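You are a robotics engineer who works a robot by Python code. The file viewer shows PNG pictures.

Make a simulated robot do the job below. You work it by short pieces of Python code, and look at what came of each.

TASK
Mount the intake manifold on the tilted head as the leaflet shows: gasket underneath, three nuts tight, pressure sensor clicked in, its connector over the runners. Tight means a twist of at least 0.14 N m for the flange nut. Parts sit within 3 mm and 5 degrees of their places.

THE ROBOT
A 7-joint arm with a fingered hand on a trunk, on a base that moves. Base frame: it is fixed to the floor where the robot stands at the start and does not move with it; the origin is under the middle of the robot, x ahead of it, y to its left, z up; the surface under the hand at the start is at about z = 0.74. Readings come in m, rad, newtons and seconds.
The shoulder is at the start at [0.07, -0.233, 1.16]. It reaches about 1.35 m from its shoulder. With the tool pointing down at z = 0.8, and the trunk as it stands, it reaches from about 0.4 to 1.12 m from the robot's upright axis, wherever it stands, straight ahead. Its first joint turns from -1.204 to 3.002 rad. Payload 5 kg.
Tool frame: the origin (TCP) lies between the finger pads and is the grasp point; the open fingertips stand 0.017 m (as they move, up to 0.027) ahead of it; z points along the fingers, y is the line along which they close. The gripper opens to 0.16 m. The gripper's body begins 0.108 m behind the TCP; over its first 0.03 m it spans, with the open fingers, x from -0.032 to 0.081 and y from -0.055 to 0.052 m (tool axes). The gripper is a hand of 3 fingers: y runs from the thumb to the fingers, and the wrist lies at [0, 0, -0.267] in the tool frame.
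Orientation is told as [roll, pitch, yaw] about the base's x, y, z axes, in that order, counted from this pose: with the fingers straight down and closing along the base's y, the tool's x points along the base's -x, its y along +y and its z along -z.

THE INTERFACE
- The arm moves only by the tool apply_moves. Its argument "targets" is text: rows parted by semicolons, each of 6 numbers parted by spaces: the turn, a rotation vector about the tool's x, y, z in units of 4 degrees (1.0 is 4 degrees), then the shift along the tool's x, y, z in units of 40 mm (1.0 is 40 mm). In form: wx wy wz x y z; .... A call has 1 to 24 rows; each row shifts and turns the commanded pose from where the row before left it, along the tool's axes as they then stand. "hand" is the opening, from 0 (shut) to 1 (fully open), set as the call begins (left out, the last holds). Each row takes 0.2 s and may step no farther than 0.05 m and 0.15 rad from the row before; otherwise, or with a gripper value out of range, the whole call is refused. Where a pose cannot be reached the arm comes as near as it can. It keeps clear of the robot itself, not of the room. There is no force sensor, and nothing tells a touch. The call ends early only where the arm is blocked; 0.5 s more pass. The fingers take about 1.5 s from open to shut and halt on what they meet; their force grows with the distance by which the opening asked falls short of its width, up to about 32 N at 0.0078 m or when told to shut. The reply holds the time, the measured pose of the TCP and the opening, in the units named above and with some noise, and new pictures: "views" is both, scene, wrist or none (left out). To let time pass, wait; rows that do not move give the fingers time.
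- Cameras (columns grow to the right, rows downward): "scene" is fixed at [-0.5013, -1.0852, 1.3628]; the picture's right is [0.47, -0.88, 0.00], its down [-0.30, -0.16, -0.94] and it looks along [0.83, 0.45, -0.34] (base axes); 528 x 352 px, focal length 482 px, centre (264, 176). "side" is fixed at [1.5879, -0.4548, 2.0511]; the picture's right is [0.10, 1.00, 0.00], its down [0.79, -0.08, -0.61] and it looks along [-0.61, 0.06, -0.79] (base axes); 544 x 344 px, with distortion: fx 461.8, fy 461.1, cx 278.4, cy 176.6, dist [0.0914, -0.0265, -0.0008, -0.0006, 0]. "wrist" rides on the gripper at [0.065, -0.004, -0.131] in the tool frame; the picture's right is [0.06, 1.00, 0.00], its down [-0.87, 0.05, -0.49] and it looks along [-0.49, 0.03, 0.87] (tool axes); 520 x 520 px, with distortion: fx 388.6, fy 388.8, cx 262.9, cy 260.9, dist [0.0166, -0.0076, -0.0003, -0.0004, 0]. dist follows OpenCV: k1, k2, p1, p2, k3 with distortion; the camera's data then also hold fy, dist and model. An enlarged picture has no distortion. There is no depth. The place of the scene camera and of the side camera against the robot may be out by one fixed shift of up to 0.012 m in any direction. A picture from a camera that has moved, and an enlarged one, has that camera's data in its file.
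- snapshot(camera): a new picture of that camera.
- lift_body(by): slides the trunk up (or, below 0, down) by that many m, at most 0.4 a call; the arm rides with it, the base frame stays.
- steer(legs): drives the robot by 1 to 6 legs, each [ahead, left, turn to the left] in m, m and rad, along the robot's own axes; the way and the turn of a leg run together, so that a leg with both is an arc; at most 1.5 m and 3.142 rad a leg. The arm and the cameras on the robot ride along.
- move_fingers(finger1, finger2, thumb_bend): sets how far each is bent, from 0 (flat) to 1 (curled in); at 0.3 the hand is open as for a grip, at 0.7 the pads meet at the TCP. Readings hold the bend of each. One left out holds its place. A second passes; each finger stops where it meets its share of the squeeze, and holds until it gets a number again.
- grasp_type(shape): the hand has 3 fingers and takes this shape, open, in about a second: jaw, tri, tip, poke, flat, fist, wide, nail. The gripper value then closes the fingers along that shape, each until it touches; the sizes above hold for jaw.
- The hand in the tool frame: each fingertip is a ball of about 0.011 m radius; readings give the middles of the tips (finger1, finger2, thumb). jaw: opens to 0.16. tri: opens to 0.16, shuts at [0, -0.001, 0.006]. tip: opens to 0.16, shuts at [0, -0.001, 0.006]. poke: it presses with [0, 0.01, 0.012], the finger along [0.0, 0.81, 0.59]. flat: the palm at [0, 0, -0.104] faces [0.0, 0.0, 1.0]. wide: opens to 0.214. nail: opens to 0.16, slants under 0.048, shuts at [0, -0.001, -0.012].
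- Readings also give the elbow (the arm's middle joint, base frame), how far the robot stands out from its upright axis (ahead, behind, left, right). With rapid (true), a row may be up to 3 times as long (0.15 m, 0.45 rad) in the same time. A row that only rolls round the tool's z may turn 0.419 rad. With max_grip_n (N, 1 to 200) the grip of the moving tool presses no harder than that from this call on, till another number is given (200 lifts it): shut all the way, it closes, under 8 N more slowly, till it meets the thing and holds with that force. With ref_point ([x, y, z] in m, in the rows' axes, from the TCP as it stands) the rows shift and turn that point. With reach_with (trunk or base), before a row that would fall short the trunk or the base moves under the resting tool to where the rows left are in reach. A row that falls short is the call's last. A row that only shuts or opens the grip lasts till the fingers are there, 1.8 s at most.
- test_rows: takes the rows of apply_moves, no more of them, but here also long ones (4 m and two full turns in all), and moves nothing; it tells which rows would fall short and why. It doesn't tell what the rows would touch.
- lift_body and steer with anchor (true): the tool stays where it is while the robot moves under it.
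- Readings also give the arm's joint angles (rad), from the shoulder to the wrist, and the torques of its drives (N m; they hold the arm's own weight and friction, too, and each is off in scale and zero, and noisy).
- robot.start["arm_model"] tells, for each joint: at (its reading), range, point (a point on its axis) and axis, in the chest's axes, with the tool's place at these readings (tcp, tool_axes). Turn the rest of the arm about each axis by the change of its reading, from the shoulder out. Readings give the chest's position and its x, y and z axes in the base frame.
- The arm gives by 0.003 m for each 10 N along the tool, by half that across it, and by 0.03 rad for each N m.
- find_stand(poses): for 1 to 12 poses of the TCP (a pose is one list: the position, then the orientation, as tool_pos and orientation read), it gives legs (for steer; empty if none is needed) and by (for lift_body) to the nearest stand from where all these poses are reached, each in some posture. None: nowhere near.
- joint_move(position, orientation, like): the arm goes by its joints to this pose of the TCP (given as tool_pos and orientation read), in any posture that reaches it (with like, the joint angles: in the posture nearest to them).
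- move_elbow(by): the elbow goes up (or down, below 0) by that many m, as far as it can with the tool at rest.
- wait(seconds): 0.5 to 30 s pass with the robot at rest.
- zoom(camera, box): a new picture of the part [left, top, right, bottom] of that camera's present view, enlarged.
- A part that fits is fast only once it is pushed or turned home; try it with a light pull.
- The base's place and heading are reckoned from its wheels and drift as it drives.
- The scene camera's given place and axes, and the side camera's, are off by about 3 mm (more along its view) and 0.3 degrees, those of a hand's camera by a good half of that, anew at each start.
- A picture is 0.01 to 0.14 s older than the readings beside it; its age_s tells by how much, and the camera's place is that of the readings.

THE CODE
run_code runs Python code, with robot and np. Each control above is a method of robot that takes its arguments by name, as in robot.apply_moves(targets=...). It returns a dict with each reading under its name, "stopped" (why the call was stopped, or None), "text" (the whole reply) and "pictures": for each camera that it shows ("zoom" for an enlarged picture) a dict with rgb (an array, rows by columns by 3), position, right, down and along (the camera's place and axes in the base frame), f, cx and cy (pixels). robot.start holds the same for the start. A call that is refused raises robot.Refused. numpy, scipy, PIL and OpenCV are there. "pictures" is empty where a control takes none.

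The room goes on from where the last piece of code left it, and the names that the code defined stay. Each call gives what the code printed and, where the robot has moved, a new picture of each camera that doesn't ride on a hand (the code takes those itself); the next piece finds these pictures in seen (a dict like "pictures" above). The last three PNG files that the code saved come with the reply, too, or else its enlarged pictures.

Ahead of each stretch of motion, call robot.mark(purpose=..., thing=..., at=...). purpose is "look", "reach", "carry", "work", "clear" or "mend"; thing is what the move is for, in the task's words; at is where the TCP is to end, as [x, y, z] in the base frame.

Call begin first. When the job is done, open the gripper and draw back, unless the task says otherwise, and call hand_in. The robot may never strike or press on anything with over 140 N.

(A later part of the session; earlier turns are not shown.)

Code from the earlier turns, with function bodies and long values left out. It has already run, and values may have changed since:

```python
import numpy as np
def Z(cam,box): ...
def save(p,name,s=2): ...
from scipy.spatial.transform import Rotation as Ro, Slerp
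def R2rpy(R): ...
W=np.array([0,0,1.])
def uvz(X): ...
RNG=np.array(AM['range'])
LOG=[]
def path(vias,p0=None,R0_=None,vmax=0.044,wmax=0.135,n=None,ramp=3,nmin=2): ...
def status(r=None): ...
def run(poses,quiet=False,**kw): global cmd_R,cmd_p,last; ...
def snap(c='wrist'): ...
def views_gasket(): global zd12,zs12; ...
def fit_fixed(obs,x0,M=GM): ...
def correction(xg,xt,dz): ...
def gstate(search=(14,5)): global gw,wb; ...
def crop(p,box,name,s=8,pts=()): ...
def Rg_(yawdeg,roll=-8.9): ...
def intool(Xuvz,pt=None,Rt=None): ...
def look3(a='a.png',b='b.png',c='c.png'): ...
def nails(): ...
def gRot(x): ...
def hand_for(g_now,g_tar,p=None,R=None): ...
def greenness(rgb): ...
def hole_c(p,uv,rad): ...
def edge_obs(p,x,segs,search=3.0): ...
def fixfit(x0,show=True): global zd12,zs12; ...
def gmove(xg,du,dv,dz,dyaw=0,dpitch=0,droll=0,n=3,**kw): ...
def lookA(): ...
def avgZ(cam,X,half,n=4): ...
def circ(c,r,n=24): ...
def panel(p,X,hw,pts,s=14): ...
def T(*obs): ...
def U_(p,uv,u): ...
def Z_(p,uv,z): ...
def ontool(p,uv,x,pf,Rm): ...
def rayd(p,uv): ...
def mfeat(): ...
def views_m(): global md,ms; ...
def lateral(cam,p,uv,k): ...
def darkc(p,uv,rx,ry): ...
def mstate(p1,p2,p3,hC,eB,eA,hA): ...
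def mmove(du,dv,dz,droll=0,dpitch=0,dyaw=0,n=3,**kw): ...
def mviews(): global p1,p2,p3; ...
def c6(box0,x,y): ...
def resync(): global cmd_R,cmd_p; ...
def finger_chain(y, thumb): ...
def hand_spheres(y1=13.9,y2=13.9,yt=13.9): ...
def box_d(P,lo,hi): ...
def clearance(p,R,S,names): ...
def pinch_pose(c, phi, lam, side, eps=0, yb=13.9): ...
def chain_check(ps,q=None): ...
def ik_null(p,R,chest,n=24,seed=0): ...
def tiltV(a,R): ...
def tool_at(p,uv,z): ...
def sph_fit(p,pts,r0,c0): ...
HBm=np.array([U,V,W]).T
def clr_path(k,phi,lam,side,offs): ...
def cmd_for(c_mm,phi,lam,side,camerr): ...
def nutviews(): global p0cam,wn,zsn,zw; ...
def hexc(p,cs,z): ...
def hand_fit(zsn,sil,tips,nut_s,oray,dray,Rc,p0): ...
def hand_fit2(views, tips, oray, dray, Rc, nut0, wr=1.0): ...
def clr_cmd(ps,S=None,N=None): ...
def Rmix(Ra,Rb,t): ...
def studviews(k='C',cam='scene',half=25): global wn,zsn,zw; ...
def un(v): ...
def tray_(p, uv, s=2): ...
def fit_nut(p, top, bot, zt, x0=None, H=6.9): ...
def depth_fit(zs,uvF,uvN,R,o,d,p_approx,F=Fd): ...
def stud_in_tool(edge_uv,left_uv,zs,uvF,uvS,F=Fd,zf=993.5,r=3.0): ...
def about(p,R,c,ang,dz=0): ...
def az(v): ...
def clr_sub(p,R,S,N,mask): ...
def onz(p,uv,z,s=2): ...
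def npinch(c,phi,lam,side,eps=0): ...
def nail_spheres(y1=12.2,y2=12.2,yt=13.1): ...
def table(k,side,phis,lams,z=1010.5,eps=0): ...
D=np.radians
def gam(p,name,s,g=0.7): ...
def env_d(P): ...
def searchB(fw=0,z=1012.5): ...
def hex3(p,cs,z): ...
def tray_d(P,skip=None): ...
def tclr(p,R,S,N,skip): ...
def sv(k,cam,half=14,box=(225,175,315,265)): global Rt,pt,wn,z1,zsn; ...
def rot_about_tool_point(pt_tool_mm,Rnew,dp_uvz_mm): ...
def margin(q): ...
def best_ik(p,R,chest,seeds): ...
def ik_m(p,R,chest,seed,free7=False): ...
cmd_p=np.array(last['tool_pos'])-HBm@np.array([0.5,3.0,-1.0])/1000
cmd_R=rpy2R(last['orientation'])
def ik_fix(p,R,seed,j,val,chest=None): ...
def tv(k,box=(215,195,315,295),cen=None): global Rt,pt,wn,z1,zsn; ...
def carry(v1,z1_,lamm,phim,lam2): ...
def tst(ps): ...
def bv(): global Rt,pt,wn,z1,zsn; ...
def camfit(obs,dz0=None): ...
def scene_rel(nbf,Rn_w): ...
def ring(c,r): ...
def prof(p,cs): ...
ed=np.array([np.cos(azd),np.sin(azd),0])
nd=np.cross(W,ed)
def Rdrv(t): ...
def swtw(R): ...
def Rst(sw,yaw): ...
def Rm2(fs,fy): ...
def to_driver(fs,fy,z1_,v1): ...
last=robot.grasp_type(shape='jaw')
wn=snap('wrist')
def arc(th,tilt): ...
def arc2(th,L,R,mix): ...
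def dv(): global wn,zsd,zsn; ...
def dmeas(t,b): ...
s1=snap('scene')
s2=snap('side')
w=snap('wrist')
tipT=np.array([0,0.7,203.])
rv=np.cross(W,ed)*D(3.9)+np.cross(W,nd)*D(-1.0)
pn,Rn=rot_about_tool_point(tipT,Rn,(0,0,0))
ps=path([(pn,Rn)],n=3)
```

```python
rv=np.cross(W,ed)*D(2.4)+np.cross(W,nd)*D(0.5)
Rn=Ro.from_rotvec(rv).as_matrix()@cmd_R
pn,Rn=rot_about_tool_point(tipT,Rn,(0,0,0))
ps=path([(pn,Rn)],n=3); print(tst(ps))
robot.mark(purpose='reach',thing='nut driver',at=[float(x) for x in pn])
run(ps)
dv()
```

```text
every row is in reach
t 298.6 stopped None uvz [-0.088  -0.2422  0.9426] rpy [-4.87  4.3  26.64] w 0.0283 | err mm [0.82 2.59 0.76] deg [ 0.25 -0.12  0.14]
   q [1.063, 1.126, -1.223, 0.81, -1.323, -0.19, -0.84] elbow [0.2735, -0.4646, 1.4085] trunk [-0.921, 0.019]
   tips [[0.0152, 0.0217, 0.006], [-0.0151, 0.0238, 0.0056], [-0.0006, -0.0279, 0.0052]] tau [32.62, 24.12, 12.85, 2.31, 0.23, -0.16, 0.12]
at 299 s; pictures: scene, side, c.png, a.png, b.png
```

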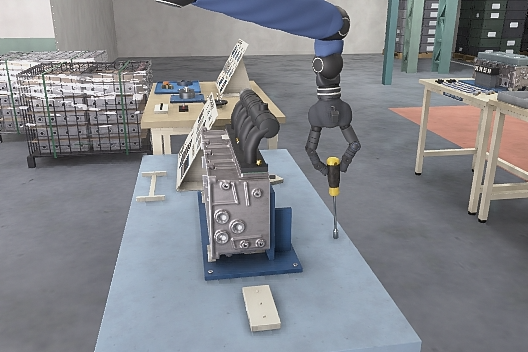

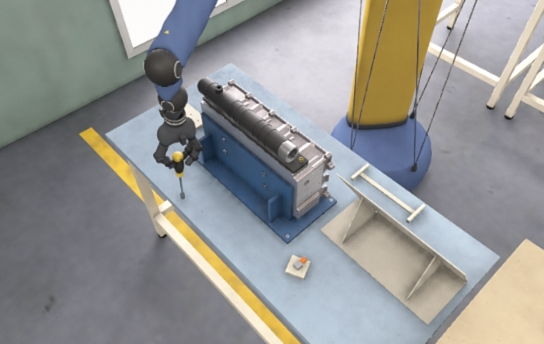

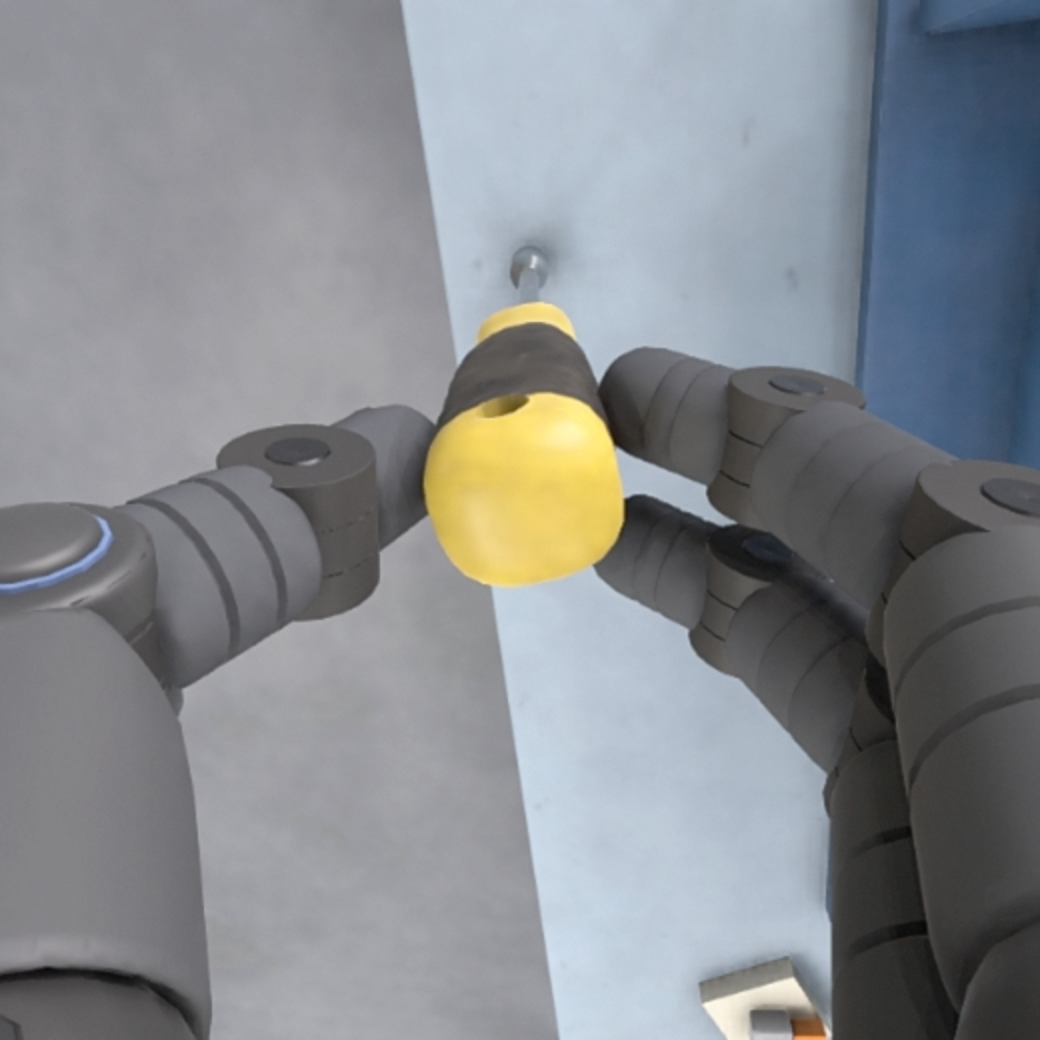

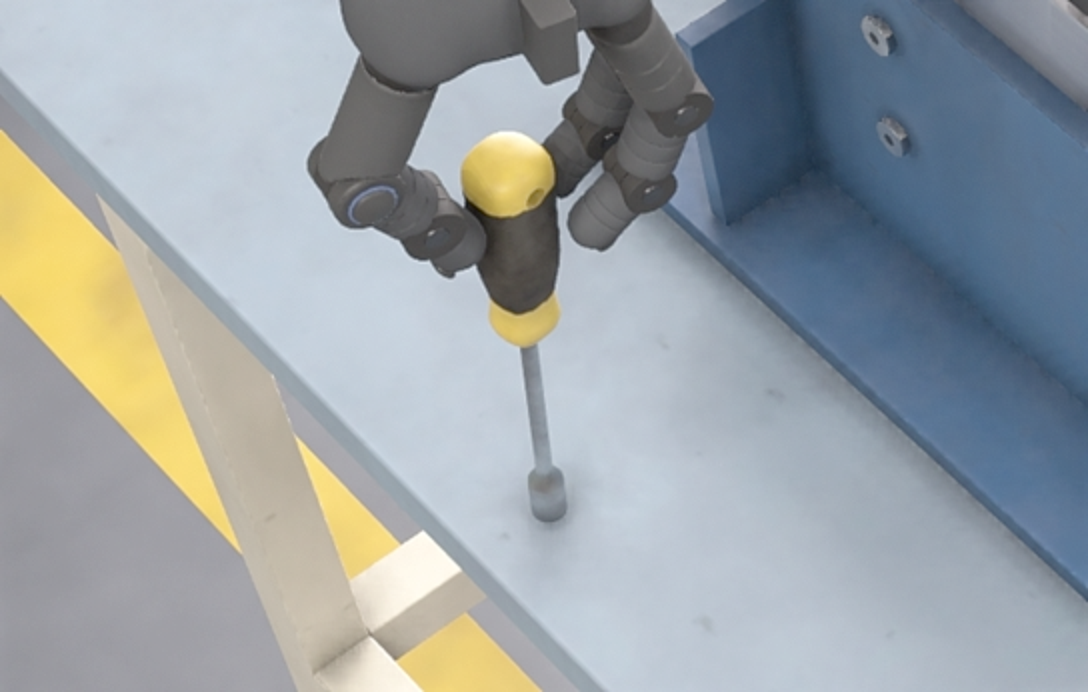

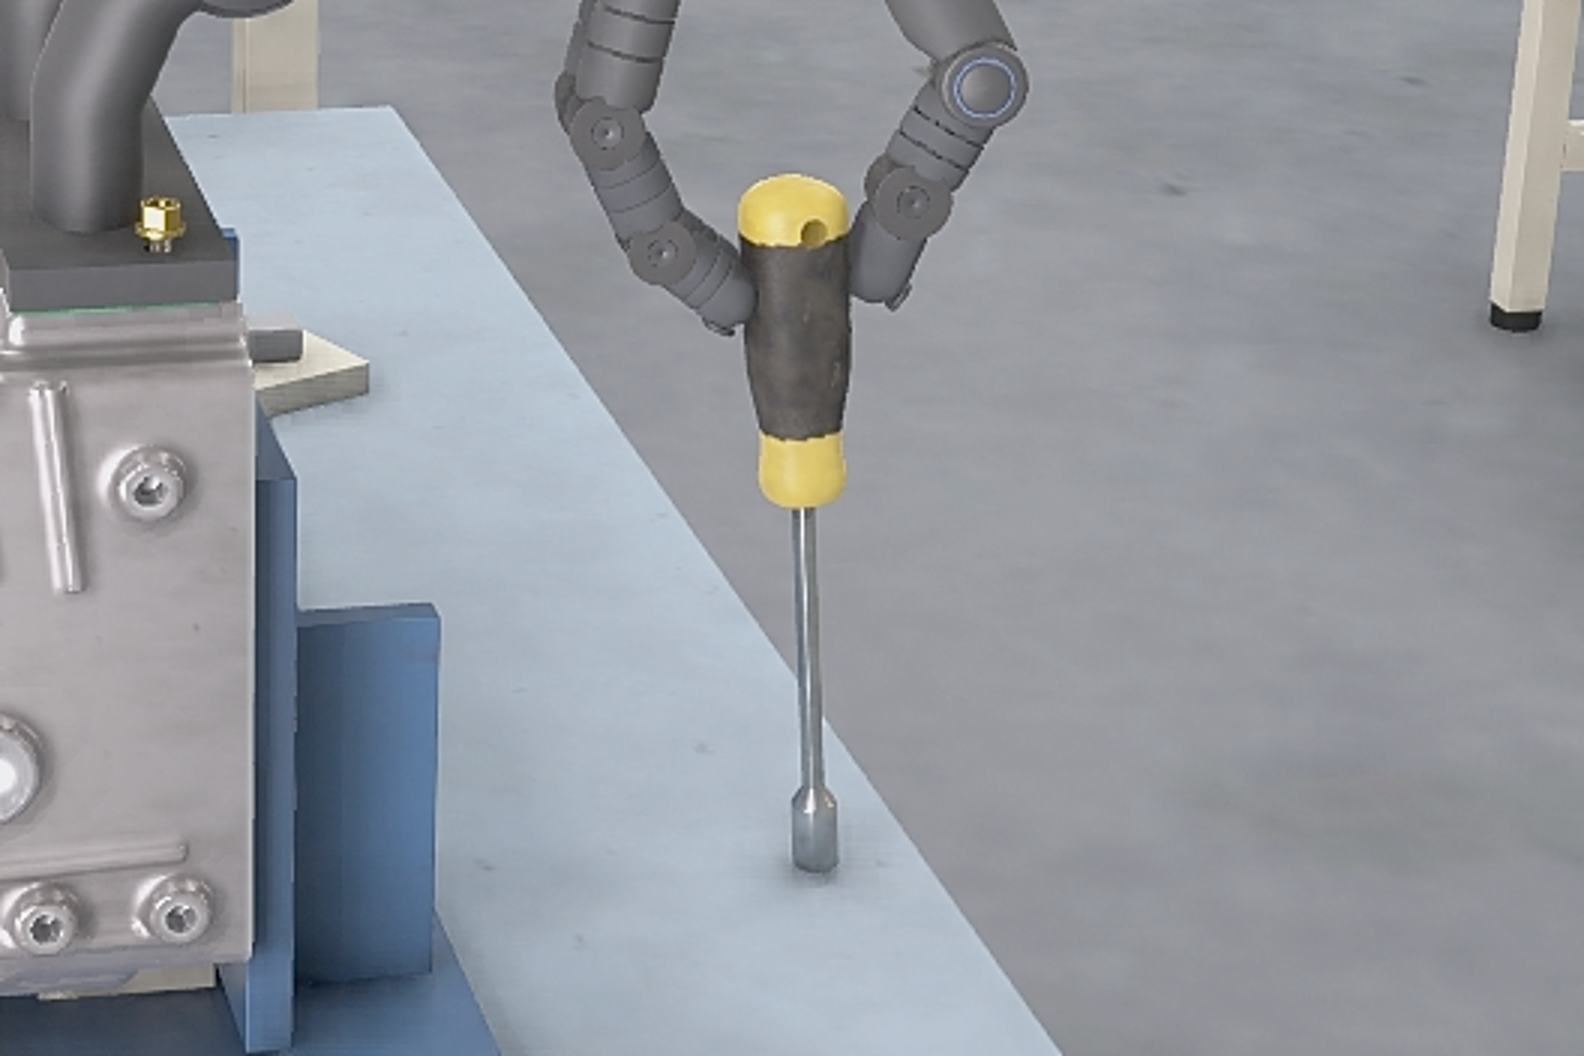

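```python
dmeas(((548,497),(814,832)),((508,166),(794,207)))
```

```text
(array([ -98. , -254.8,  753.2]), [array([ 0.4, -0. ]), array([0.4, 0. ])]) (array([ -86.9, -239.7,  964.4]), [array([-0.7,  0.3]), array([-0.5, -0.1])])
lean along ed, nd (deg) 2.1977179350915286 4.562529478994793 axis in tool deg [-2.0814  0.3012]
at 299 s; pictures: none, as the robot has not moved
```

```python
r=robot.move_fingers(finger1=0.631); last=r; LOG.append({k:v for k,v in r.items() if k!='pictures'}); status(); print(r['bend'])
dv()
```

```text
t 299.5 stopped None uvz [-0.0875 -0.2424  0.9421] rpy [-4.87  4.3  26.64] w 0.039 | err mm [1.34 2.45 0.26] deg [ 0.25 -0.12  0.14]
   q [1.063, 1.127, -1.223, 0.813, -1.323, -0.192, -0.838] elbow [0.2735, -0.4646, 1.4085] trunk [-0.921, 0.019]
   tips [[0.0156, 0.0231, 0.007], [-0.0151, 0.0238, 0.0056], [0.0005, -0.0292, 0.0051]] tau [33.92, 23.59, 13.49, 3.16, 0.52, -0.29, 0.08]
[0.64, 0.64, 0.61]
at 300 s; pictures: scene, side, c.png, a.png, b.png
```

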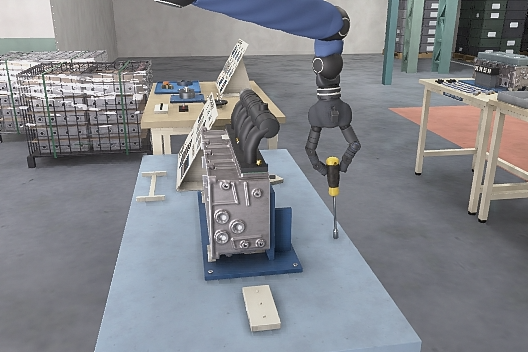

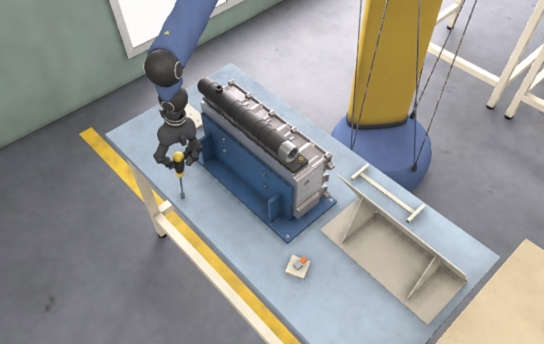

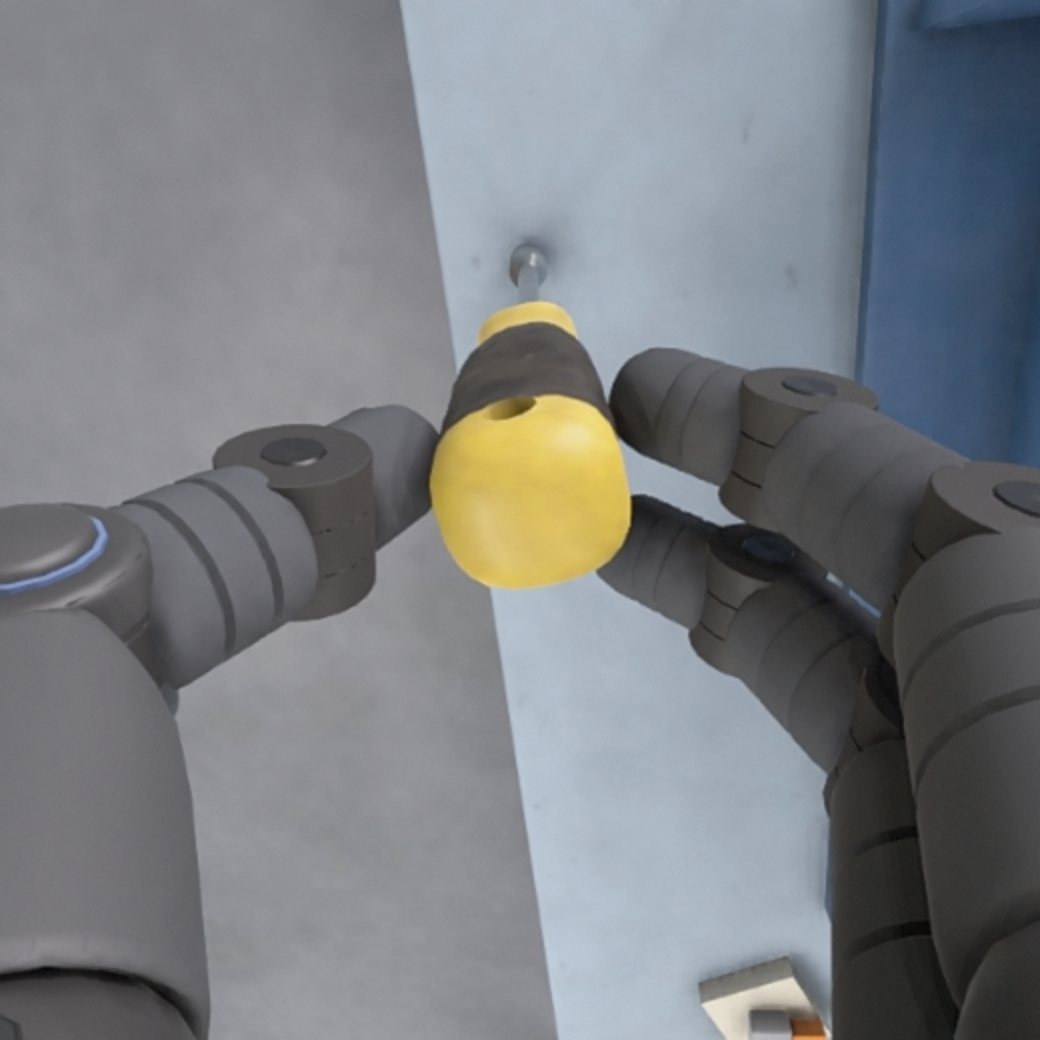

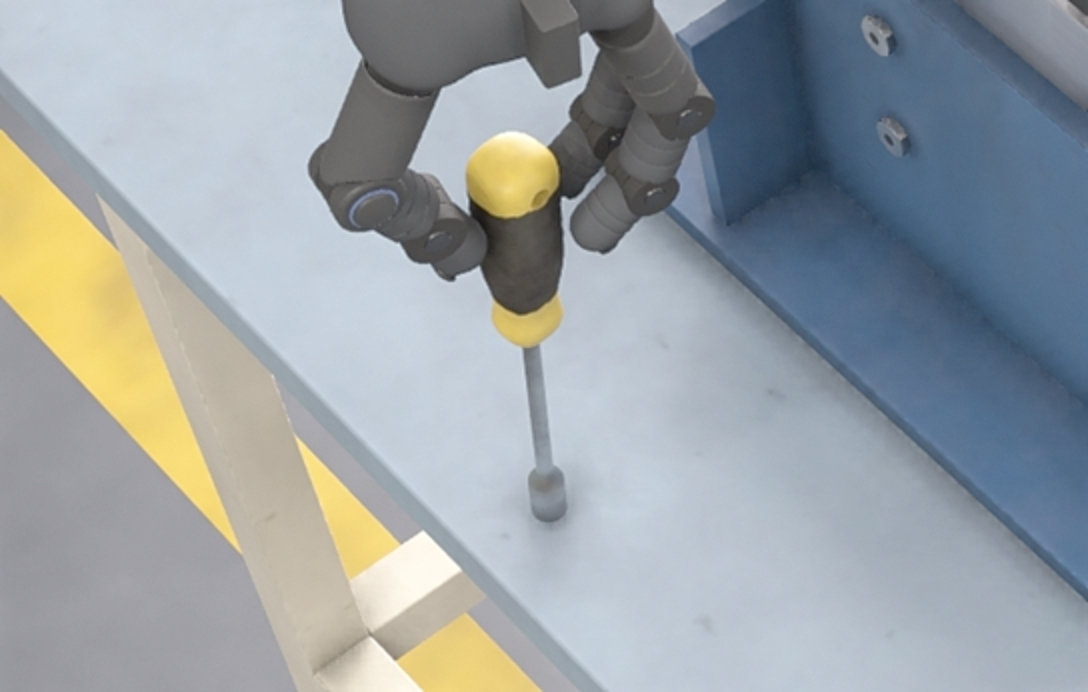

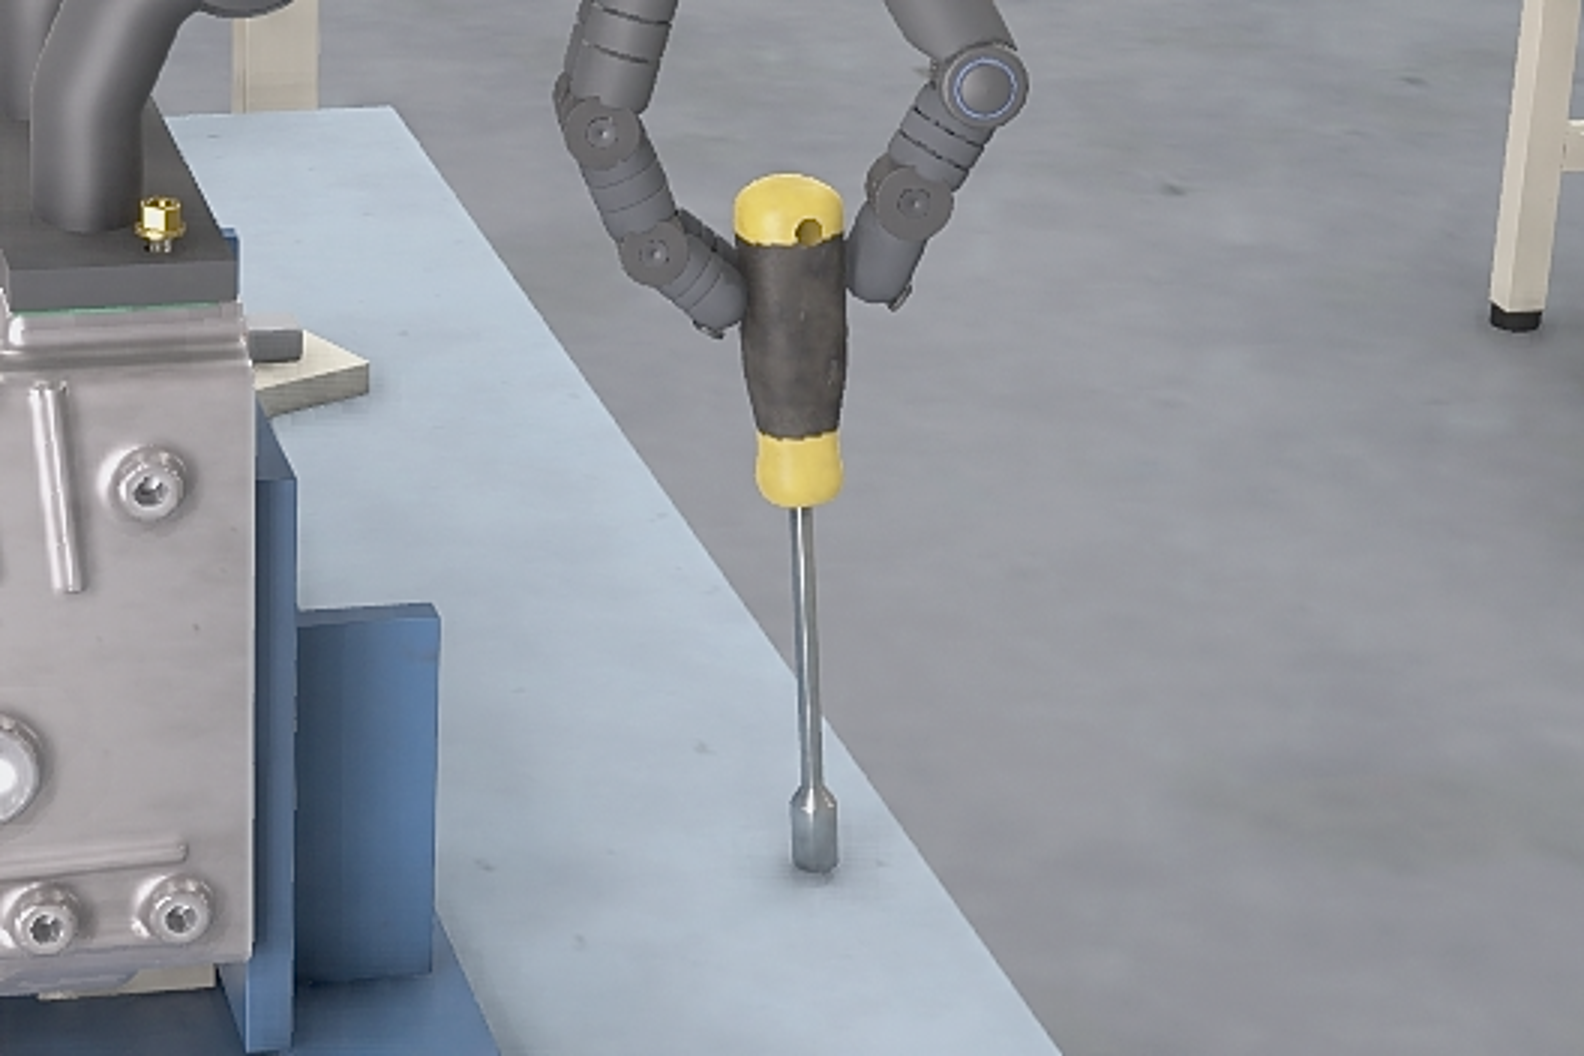

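```python
z1=Z('wrist',[190,160,340,310]); gam(z1,'a.png',2,0.7)
for a in (3,4):
    rv=np.cross(W,ed)*D(a)
    Rn=Ro.from_rotvec(rv).as_matrix()@cmd_R
    pn,Rn=rot_about_tool_point(tipT,Rn,(0,0,0))
    ps=path([(pn,Rn)],n=3); print(tst(ps)); print(chain_check(ps)[-1])
print(RNG)
```

```text
every row is in reach
[ 1.1071  1.0502 -1.2618  0.6883 -1.3495 -0.2268 -0.8778  0.    ]
every row is in reach
[ 1.1192  1.0307 -1.2729  0.6607 -1.3588 -0.2382 -0.8839  0.    ]
[[-1.1519  2.9671]
 [-0.4014  2.5656]
 [-2.5656  2.5656]
 [ 0.0349  2.5133]
 [-1.4661  1.4661]
 [-2.0071  2.0071]
 [-3.002   3.002 ]]
at 300 s; pictures: scene, side, a.png
```

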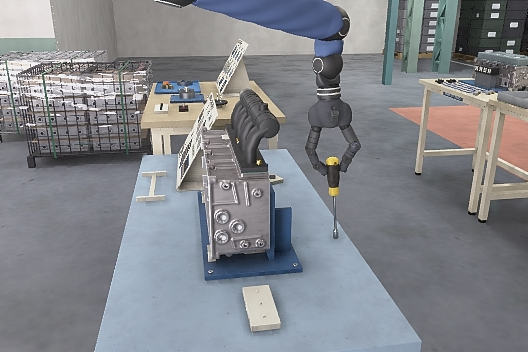

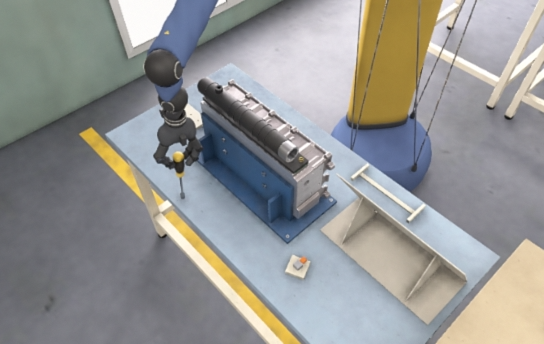

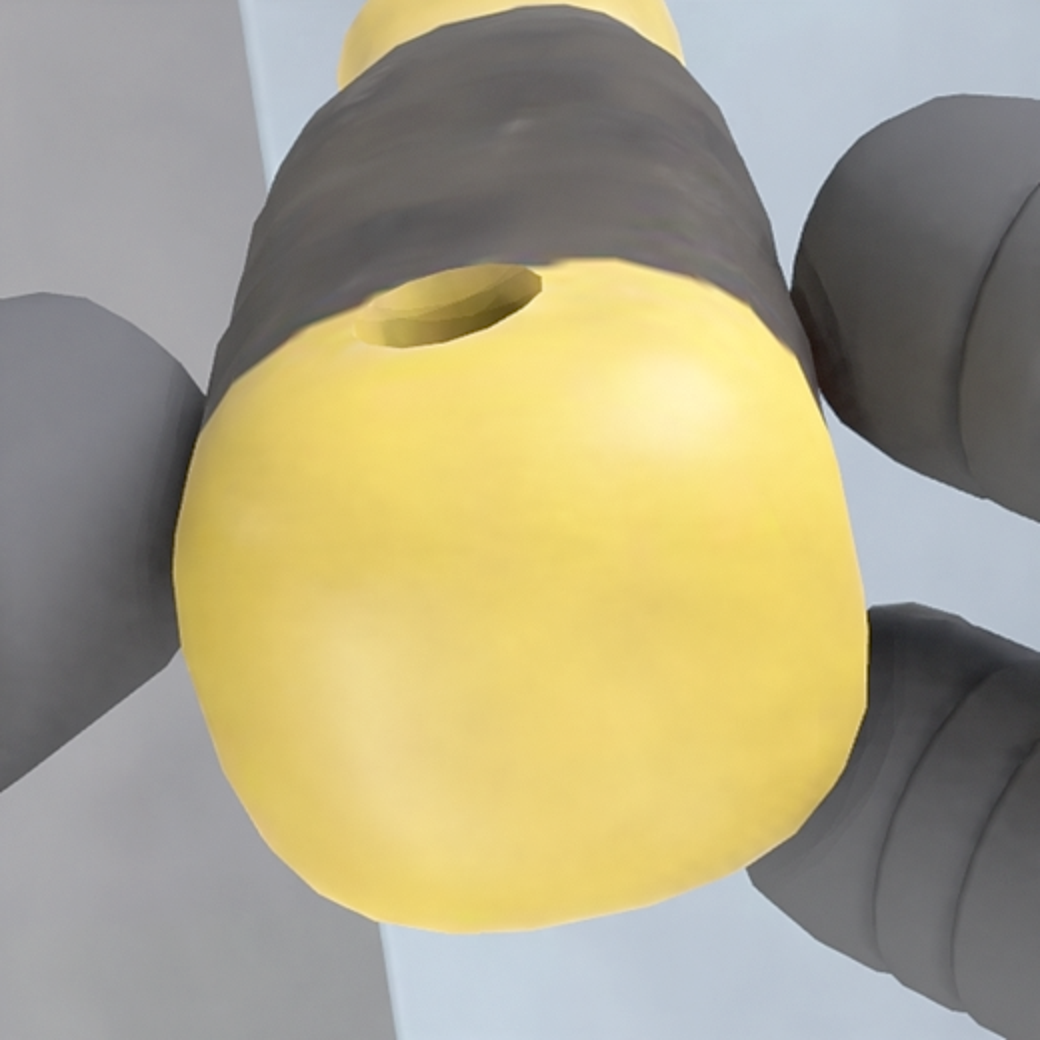

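```python
rv=np.cross(W,ed)*D(3.5)
Rn=Ro.from_rotvec(rv).as_matrix()@cmd_R
pn,Rn=rot_about_tool_point(tipT,Rn,(0,0,0))
ps=path([(pn,Rn)],n=3)
robot.mark(purpose='reach',thing='nut driver',at=[float(x) for x in pn])
run(ps); print(last['shape'],last['bend'])
dv()
```

```text
t 300.6 stopped None uvz [-0.0763 -0.2448  0.9419] rpy [-5.27  7.73 26.81] w 0.039 | err mm [0.51 2.32 1.41] deg [-0.08 -0.35  0.36]
   q [1.101, 1.073, -1.253, 0.75, -1.36, -0.241, -0.843] elbow [0.3014, -0.4511, 1.4082] trunk [-0.921, 0.019]
   tips [[0.0156, 0.0231, 0.007], [-0.0151, 0.0238, 0.0056], [0.0005, -0.0292, 0.0051]] tau [37.06, 22.54, 11.27, 1.01, 0.01, -0.51, 0.16]
fingers [0.64, 0.64, 0.61]
at 301 s; pictures: scene, side, c.png, a.png, b.png
```

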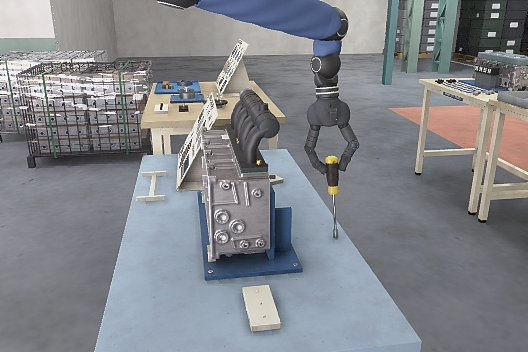

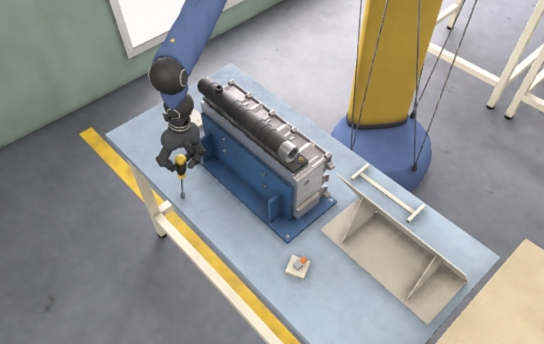

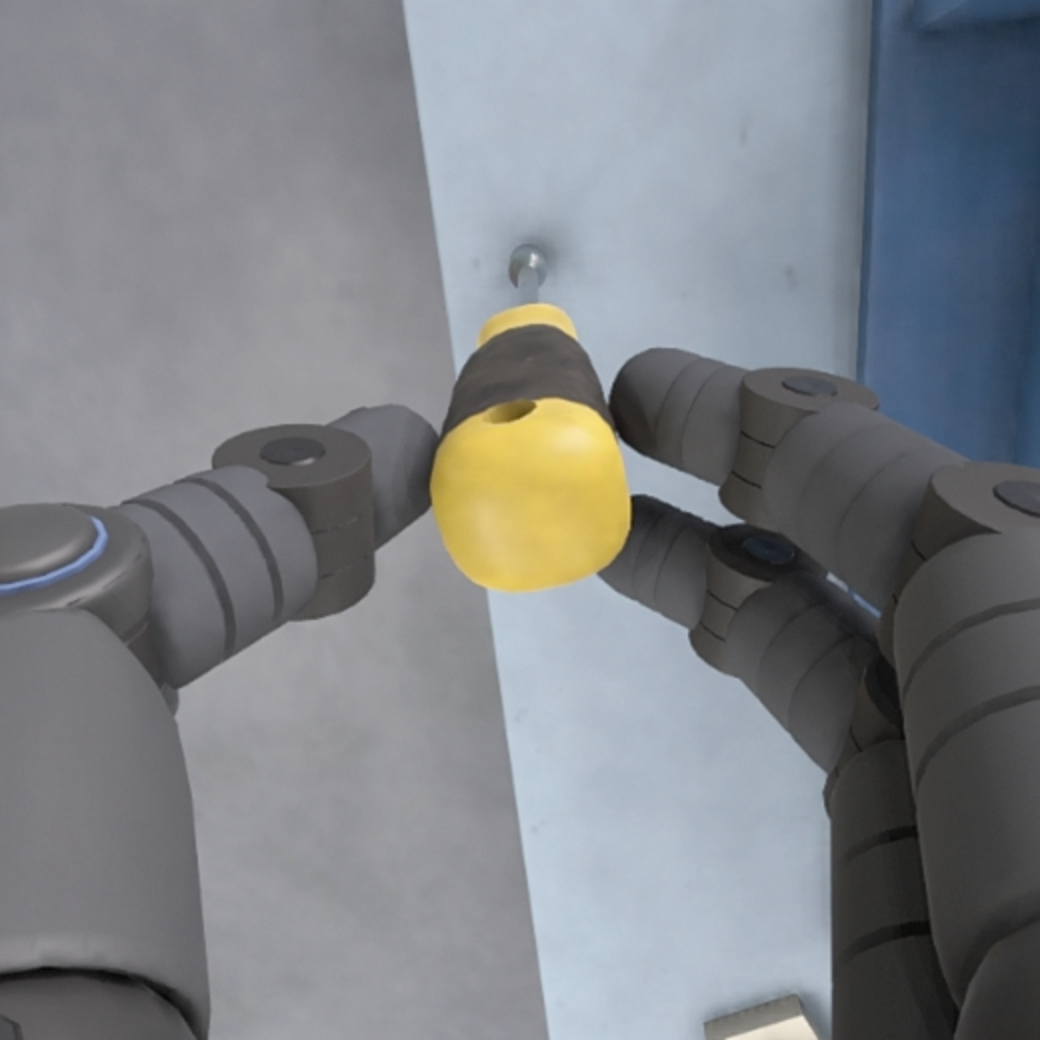

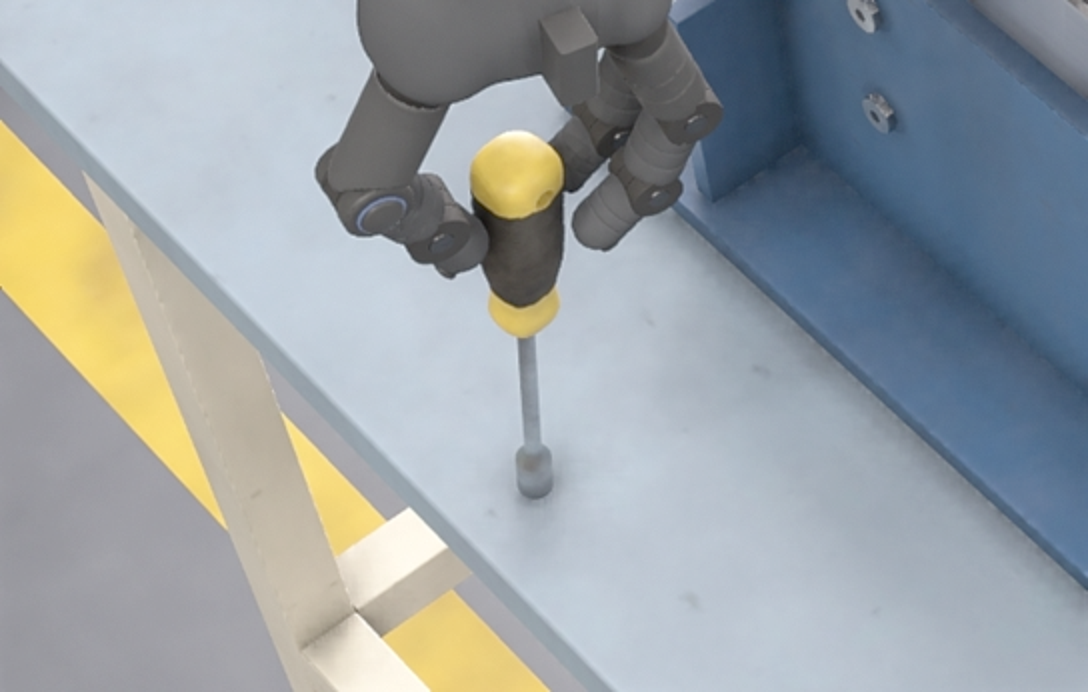

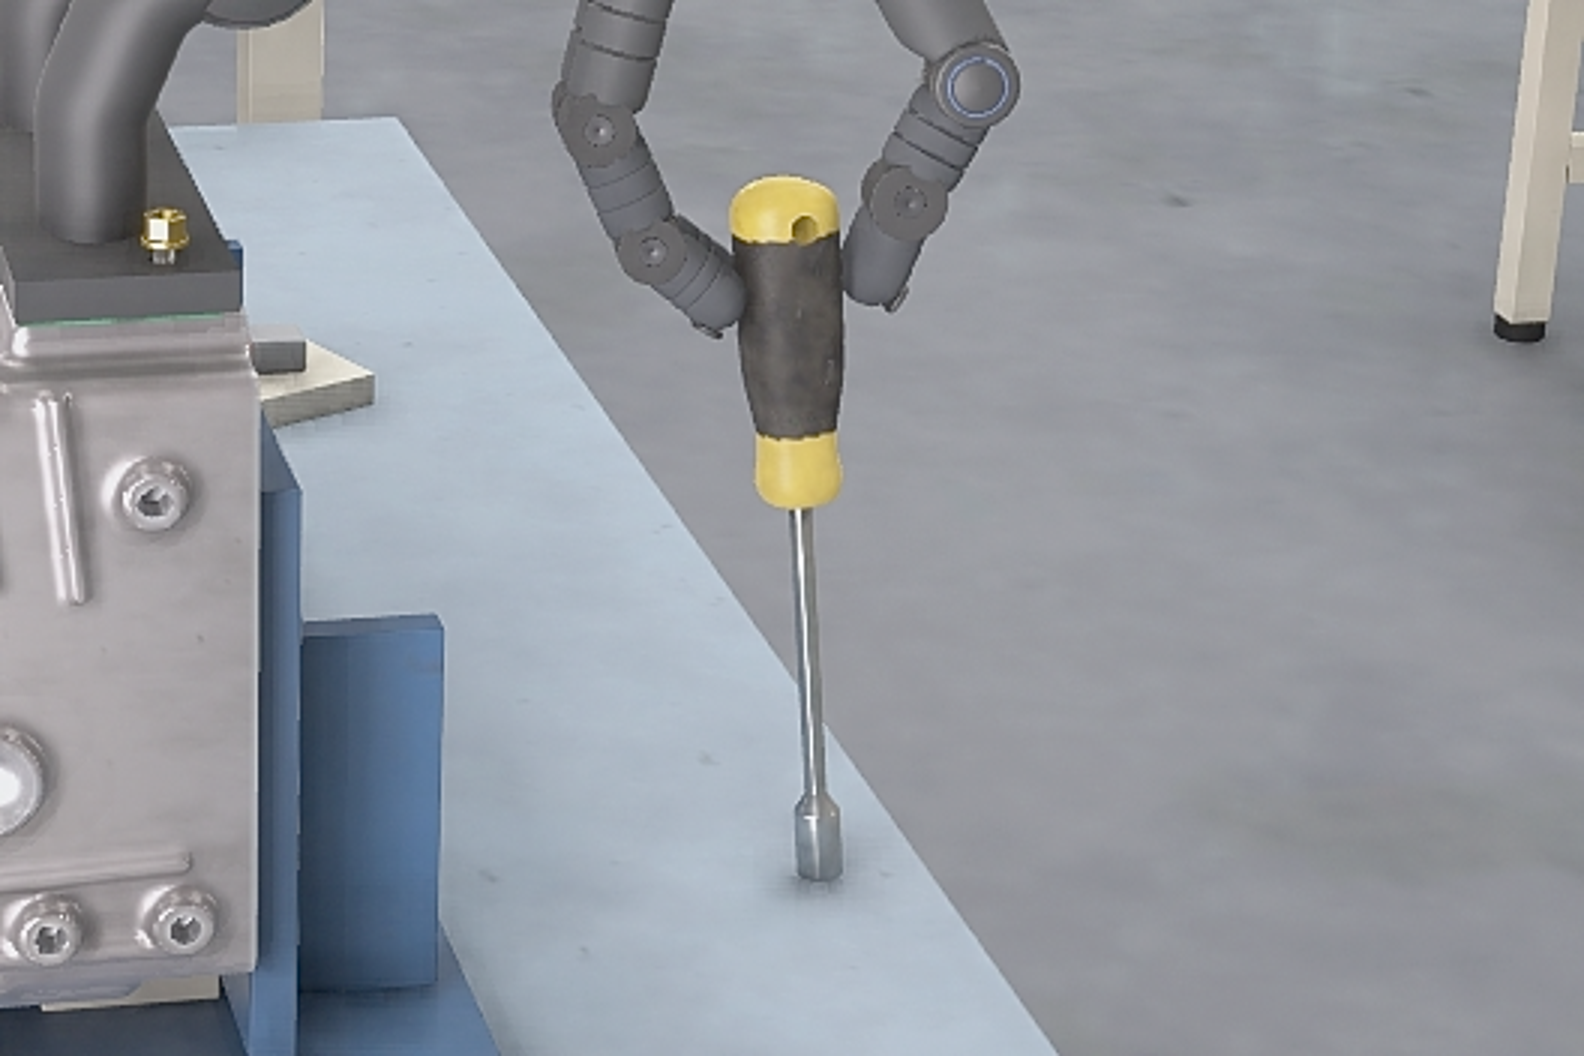

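```python
c_=cmd_p+HBm@np.array([6,3.5,3])/1000
za=avgZ('scene',c_,24,3); gam(za,'a.png',3,0.8)
zb=avgZ('side',c_,22,3); gam(zb,'b.png',2,0.7)
z1=Z('wrist',[190,160,340,310]); gam(z1,'c.png',2,0.7)
```

```text
at 301 s; pictures: a.png, b.png, c.png
```

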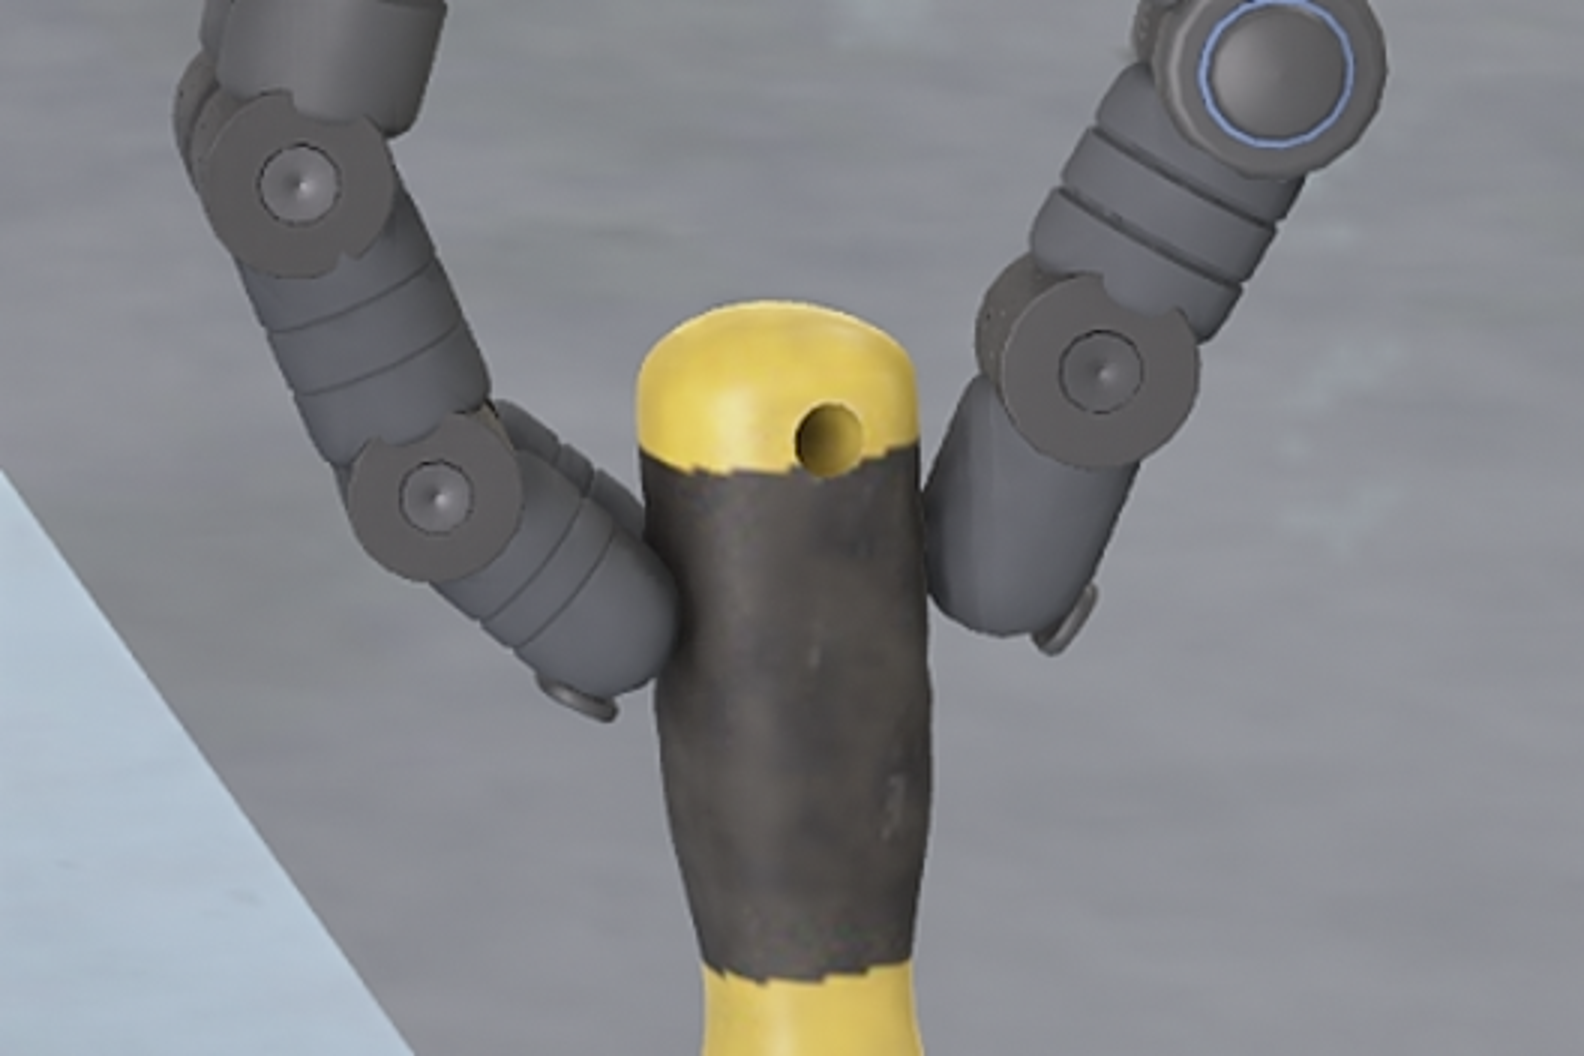

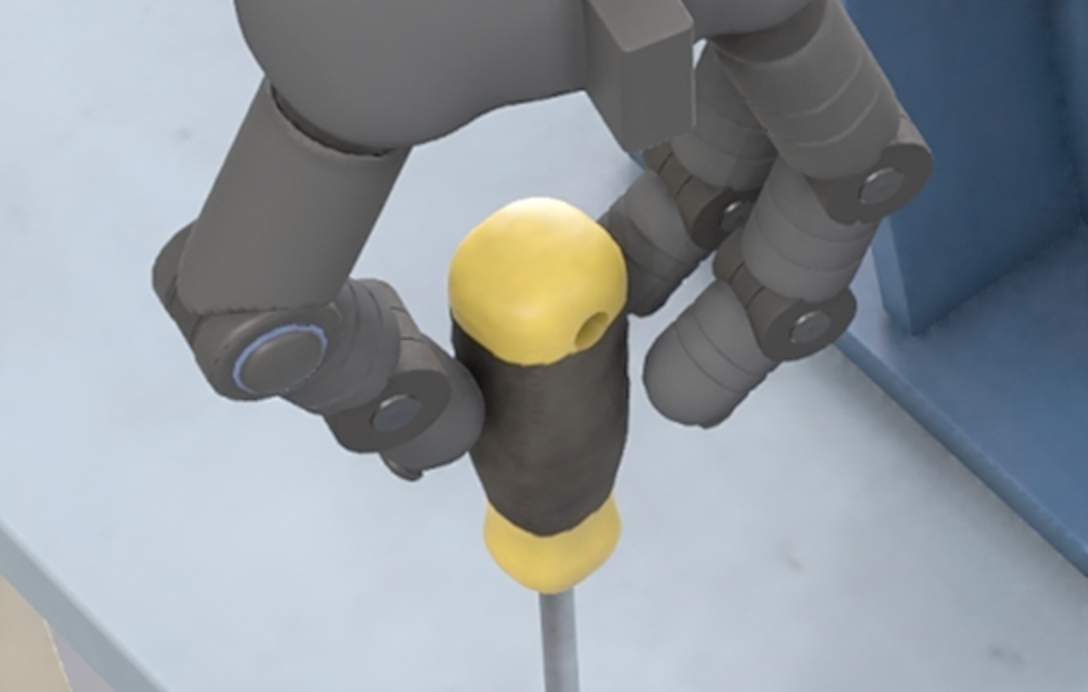

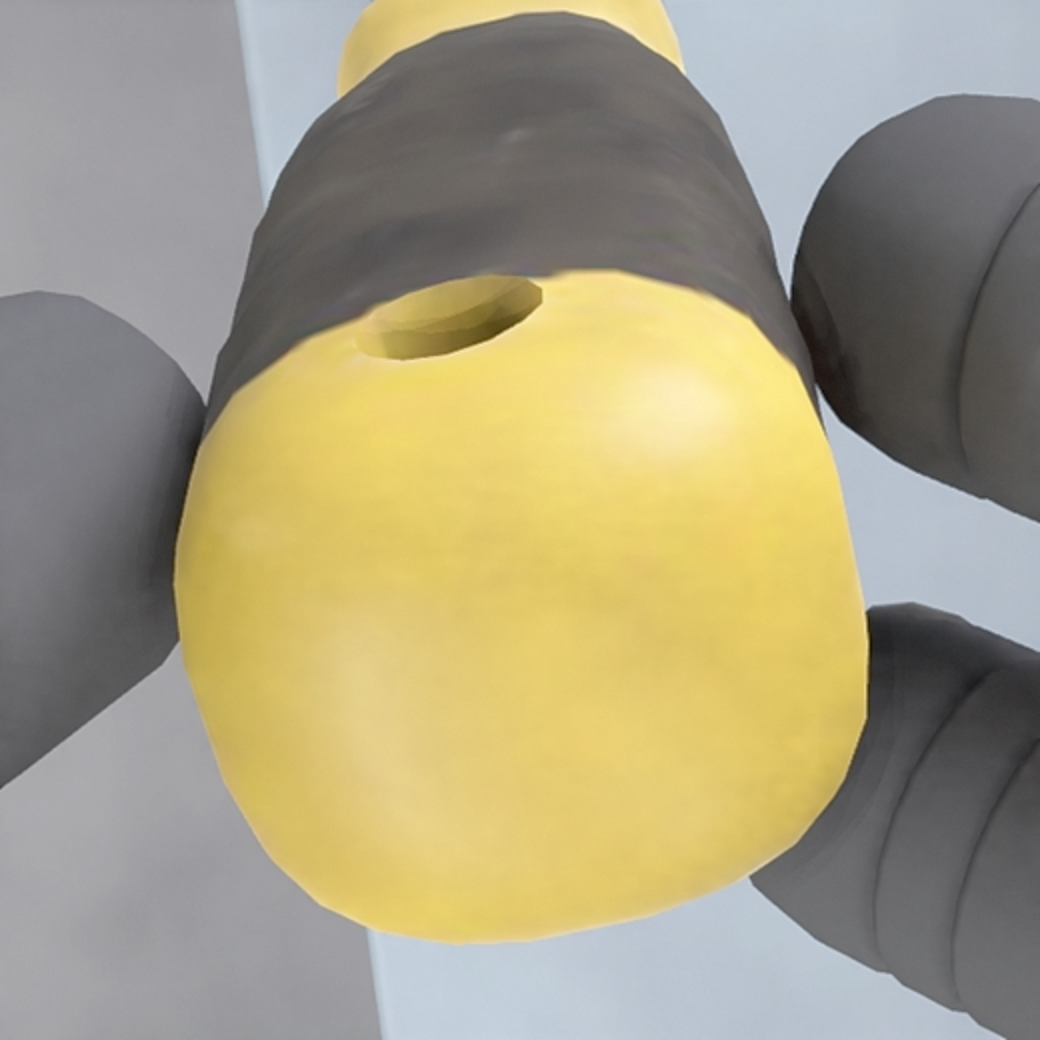

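```python
r=robot.move_fingers(finger1=0.620); last=r; LOG.append({k:v for k,v in r.items() if k!='pictures'}); status(); print(r['bend'])
def dz3():
    global wn,za,zb,z1
    c_=cmd_p+HBm@np.array([6,3.5,3])/1000
    za=avgZ('scene',c_,24,2); gam(za,'a.png',2,0.8)
    zb=avgZ('side',c_,22,2); gam(zb,'b.png',2,0.7)
    wn=snap('wrist'); gam(wn,'c.png',2,0.8)
dz3()
```

```text
t 301.8 stopped None uvz [-0.0757 -0.2447  0.9417] rpy [-5.27  7.73 26.81] w 0.0413 | err mm [1.07 2.4  1.21] deg [-0.08 -0.35  0.36]
   q [1.101, 1.072, -1.253, 0.749, -1.36, -0.243, -0.843] elbow [0.3014, -0.4511, 1.4082] trunk [-0.921, 0.019]
   tips [[0.0148, 0.026, 0.007], [-0.0151, 0.0238, 0.0056], [0.0005, -0.0292, 0.0051]] tau [37.52, 21.36, 12.01, 2.73, 0.19, -0.38, 0.16]
[0.62, 0.64, 0.61]
at 302 s; pictures: scene, side, a.png, b.png, c.png
```

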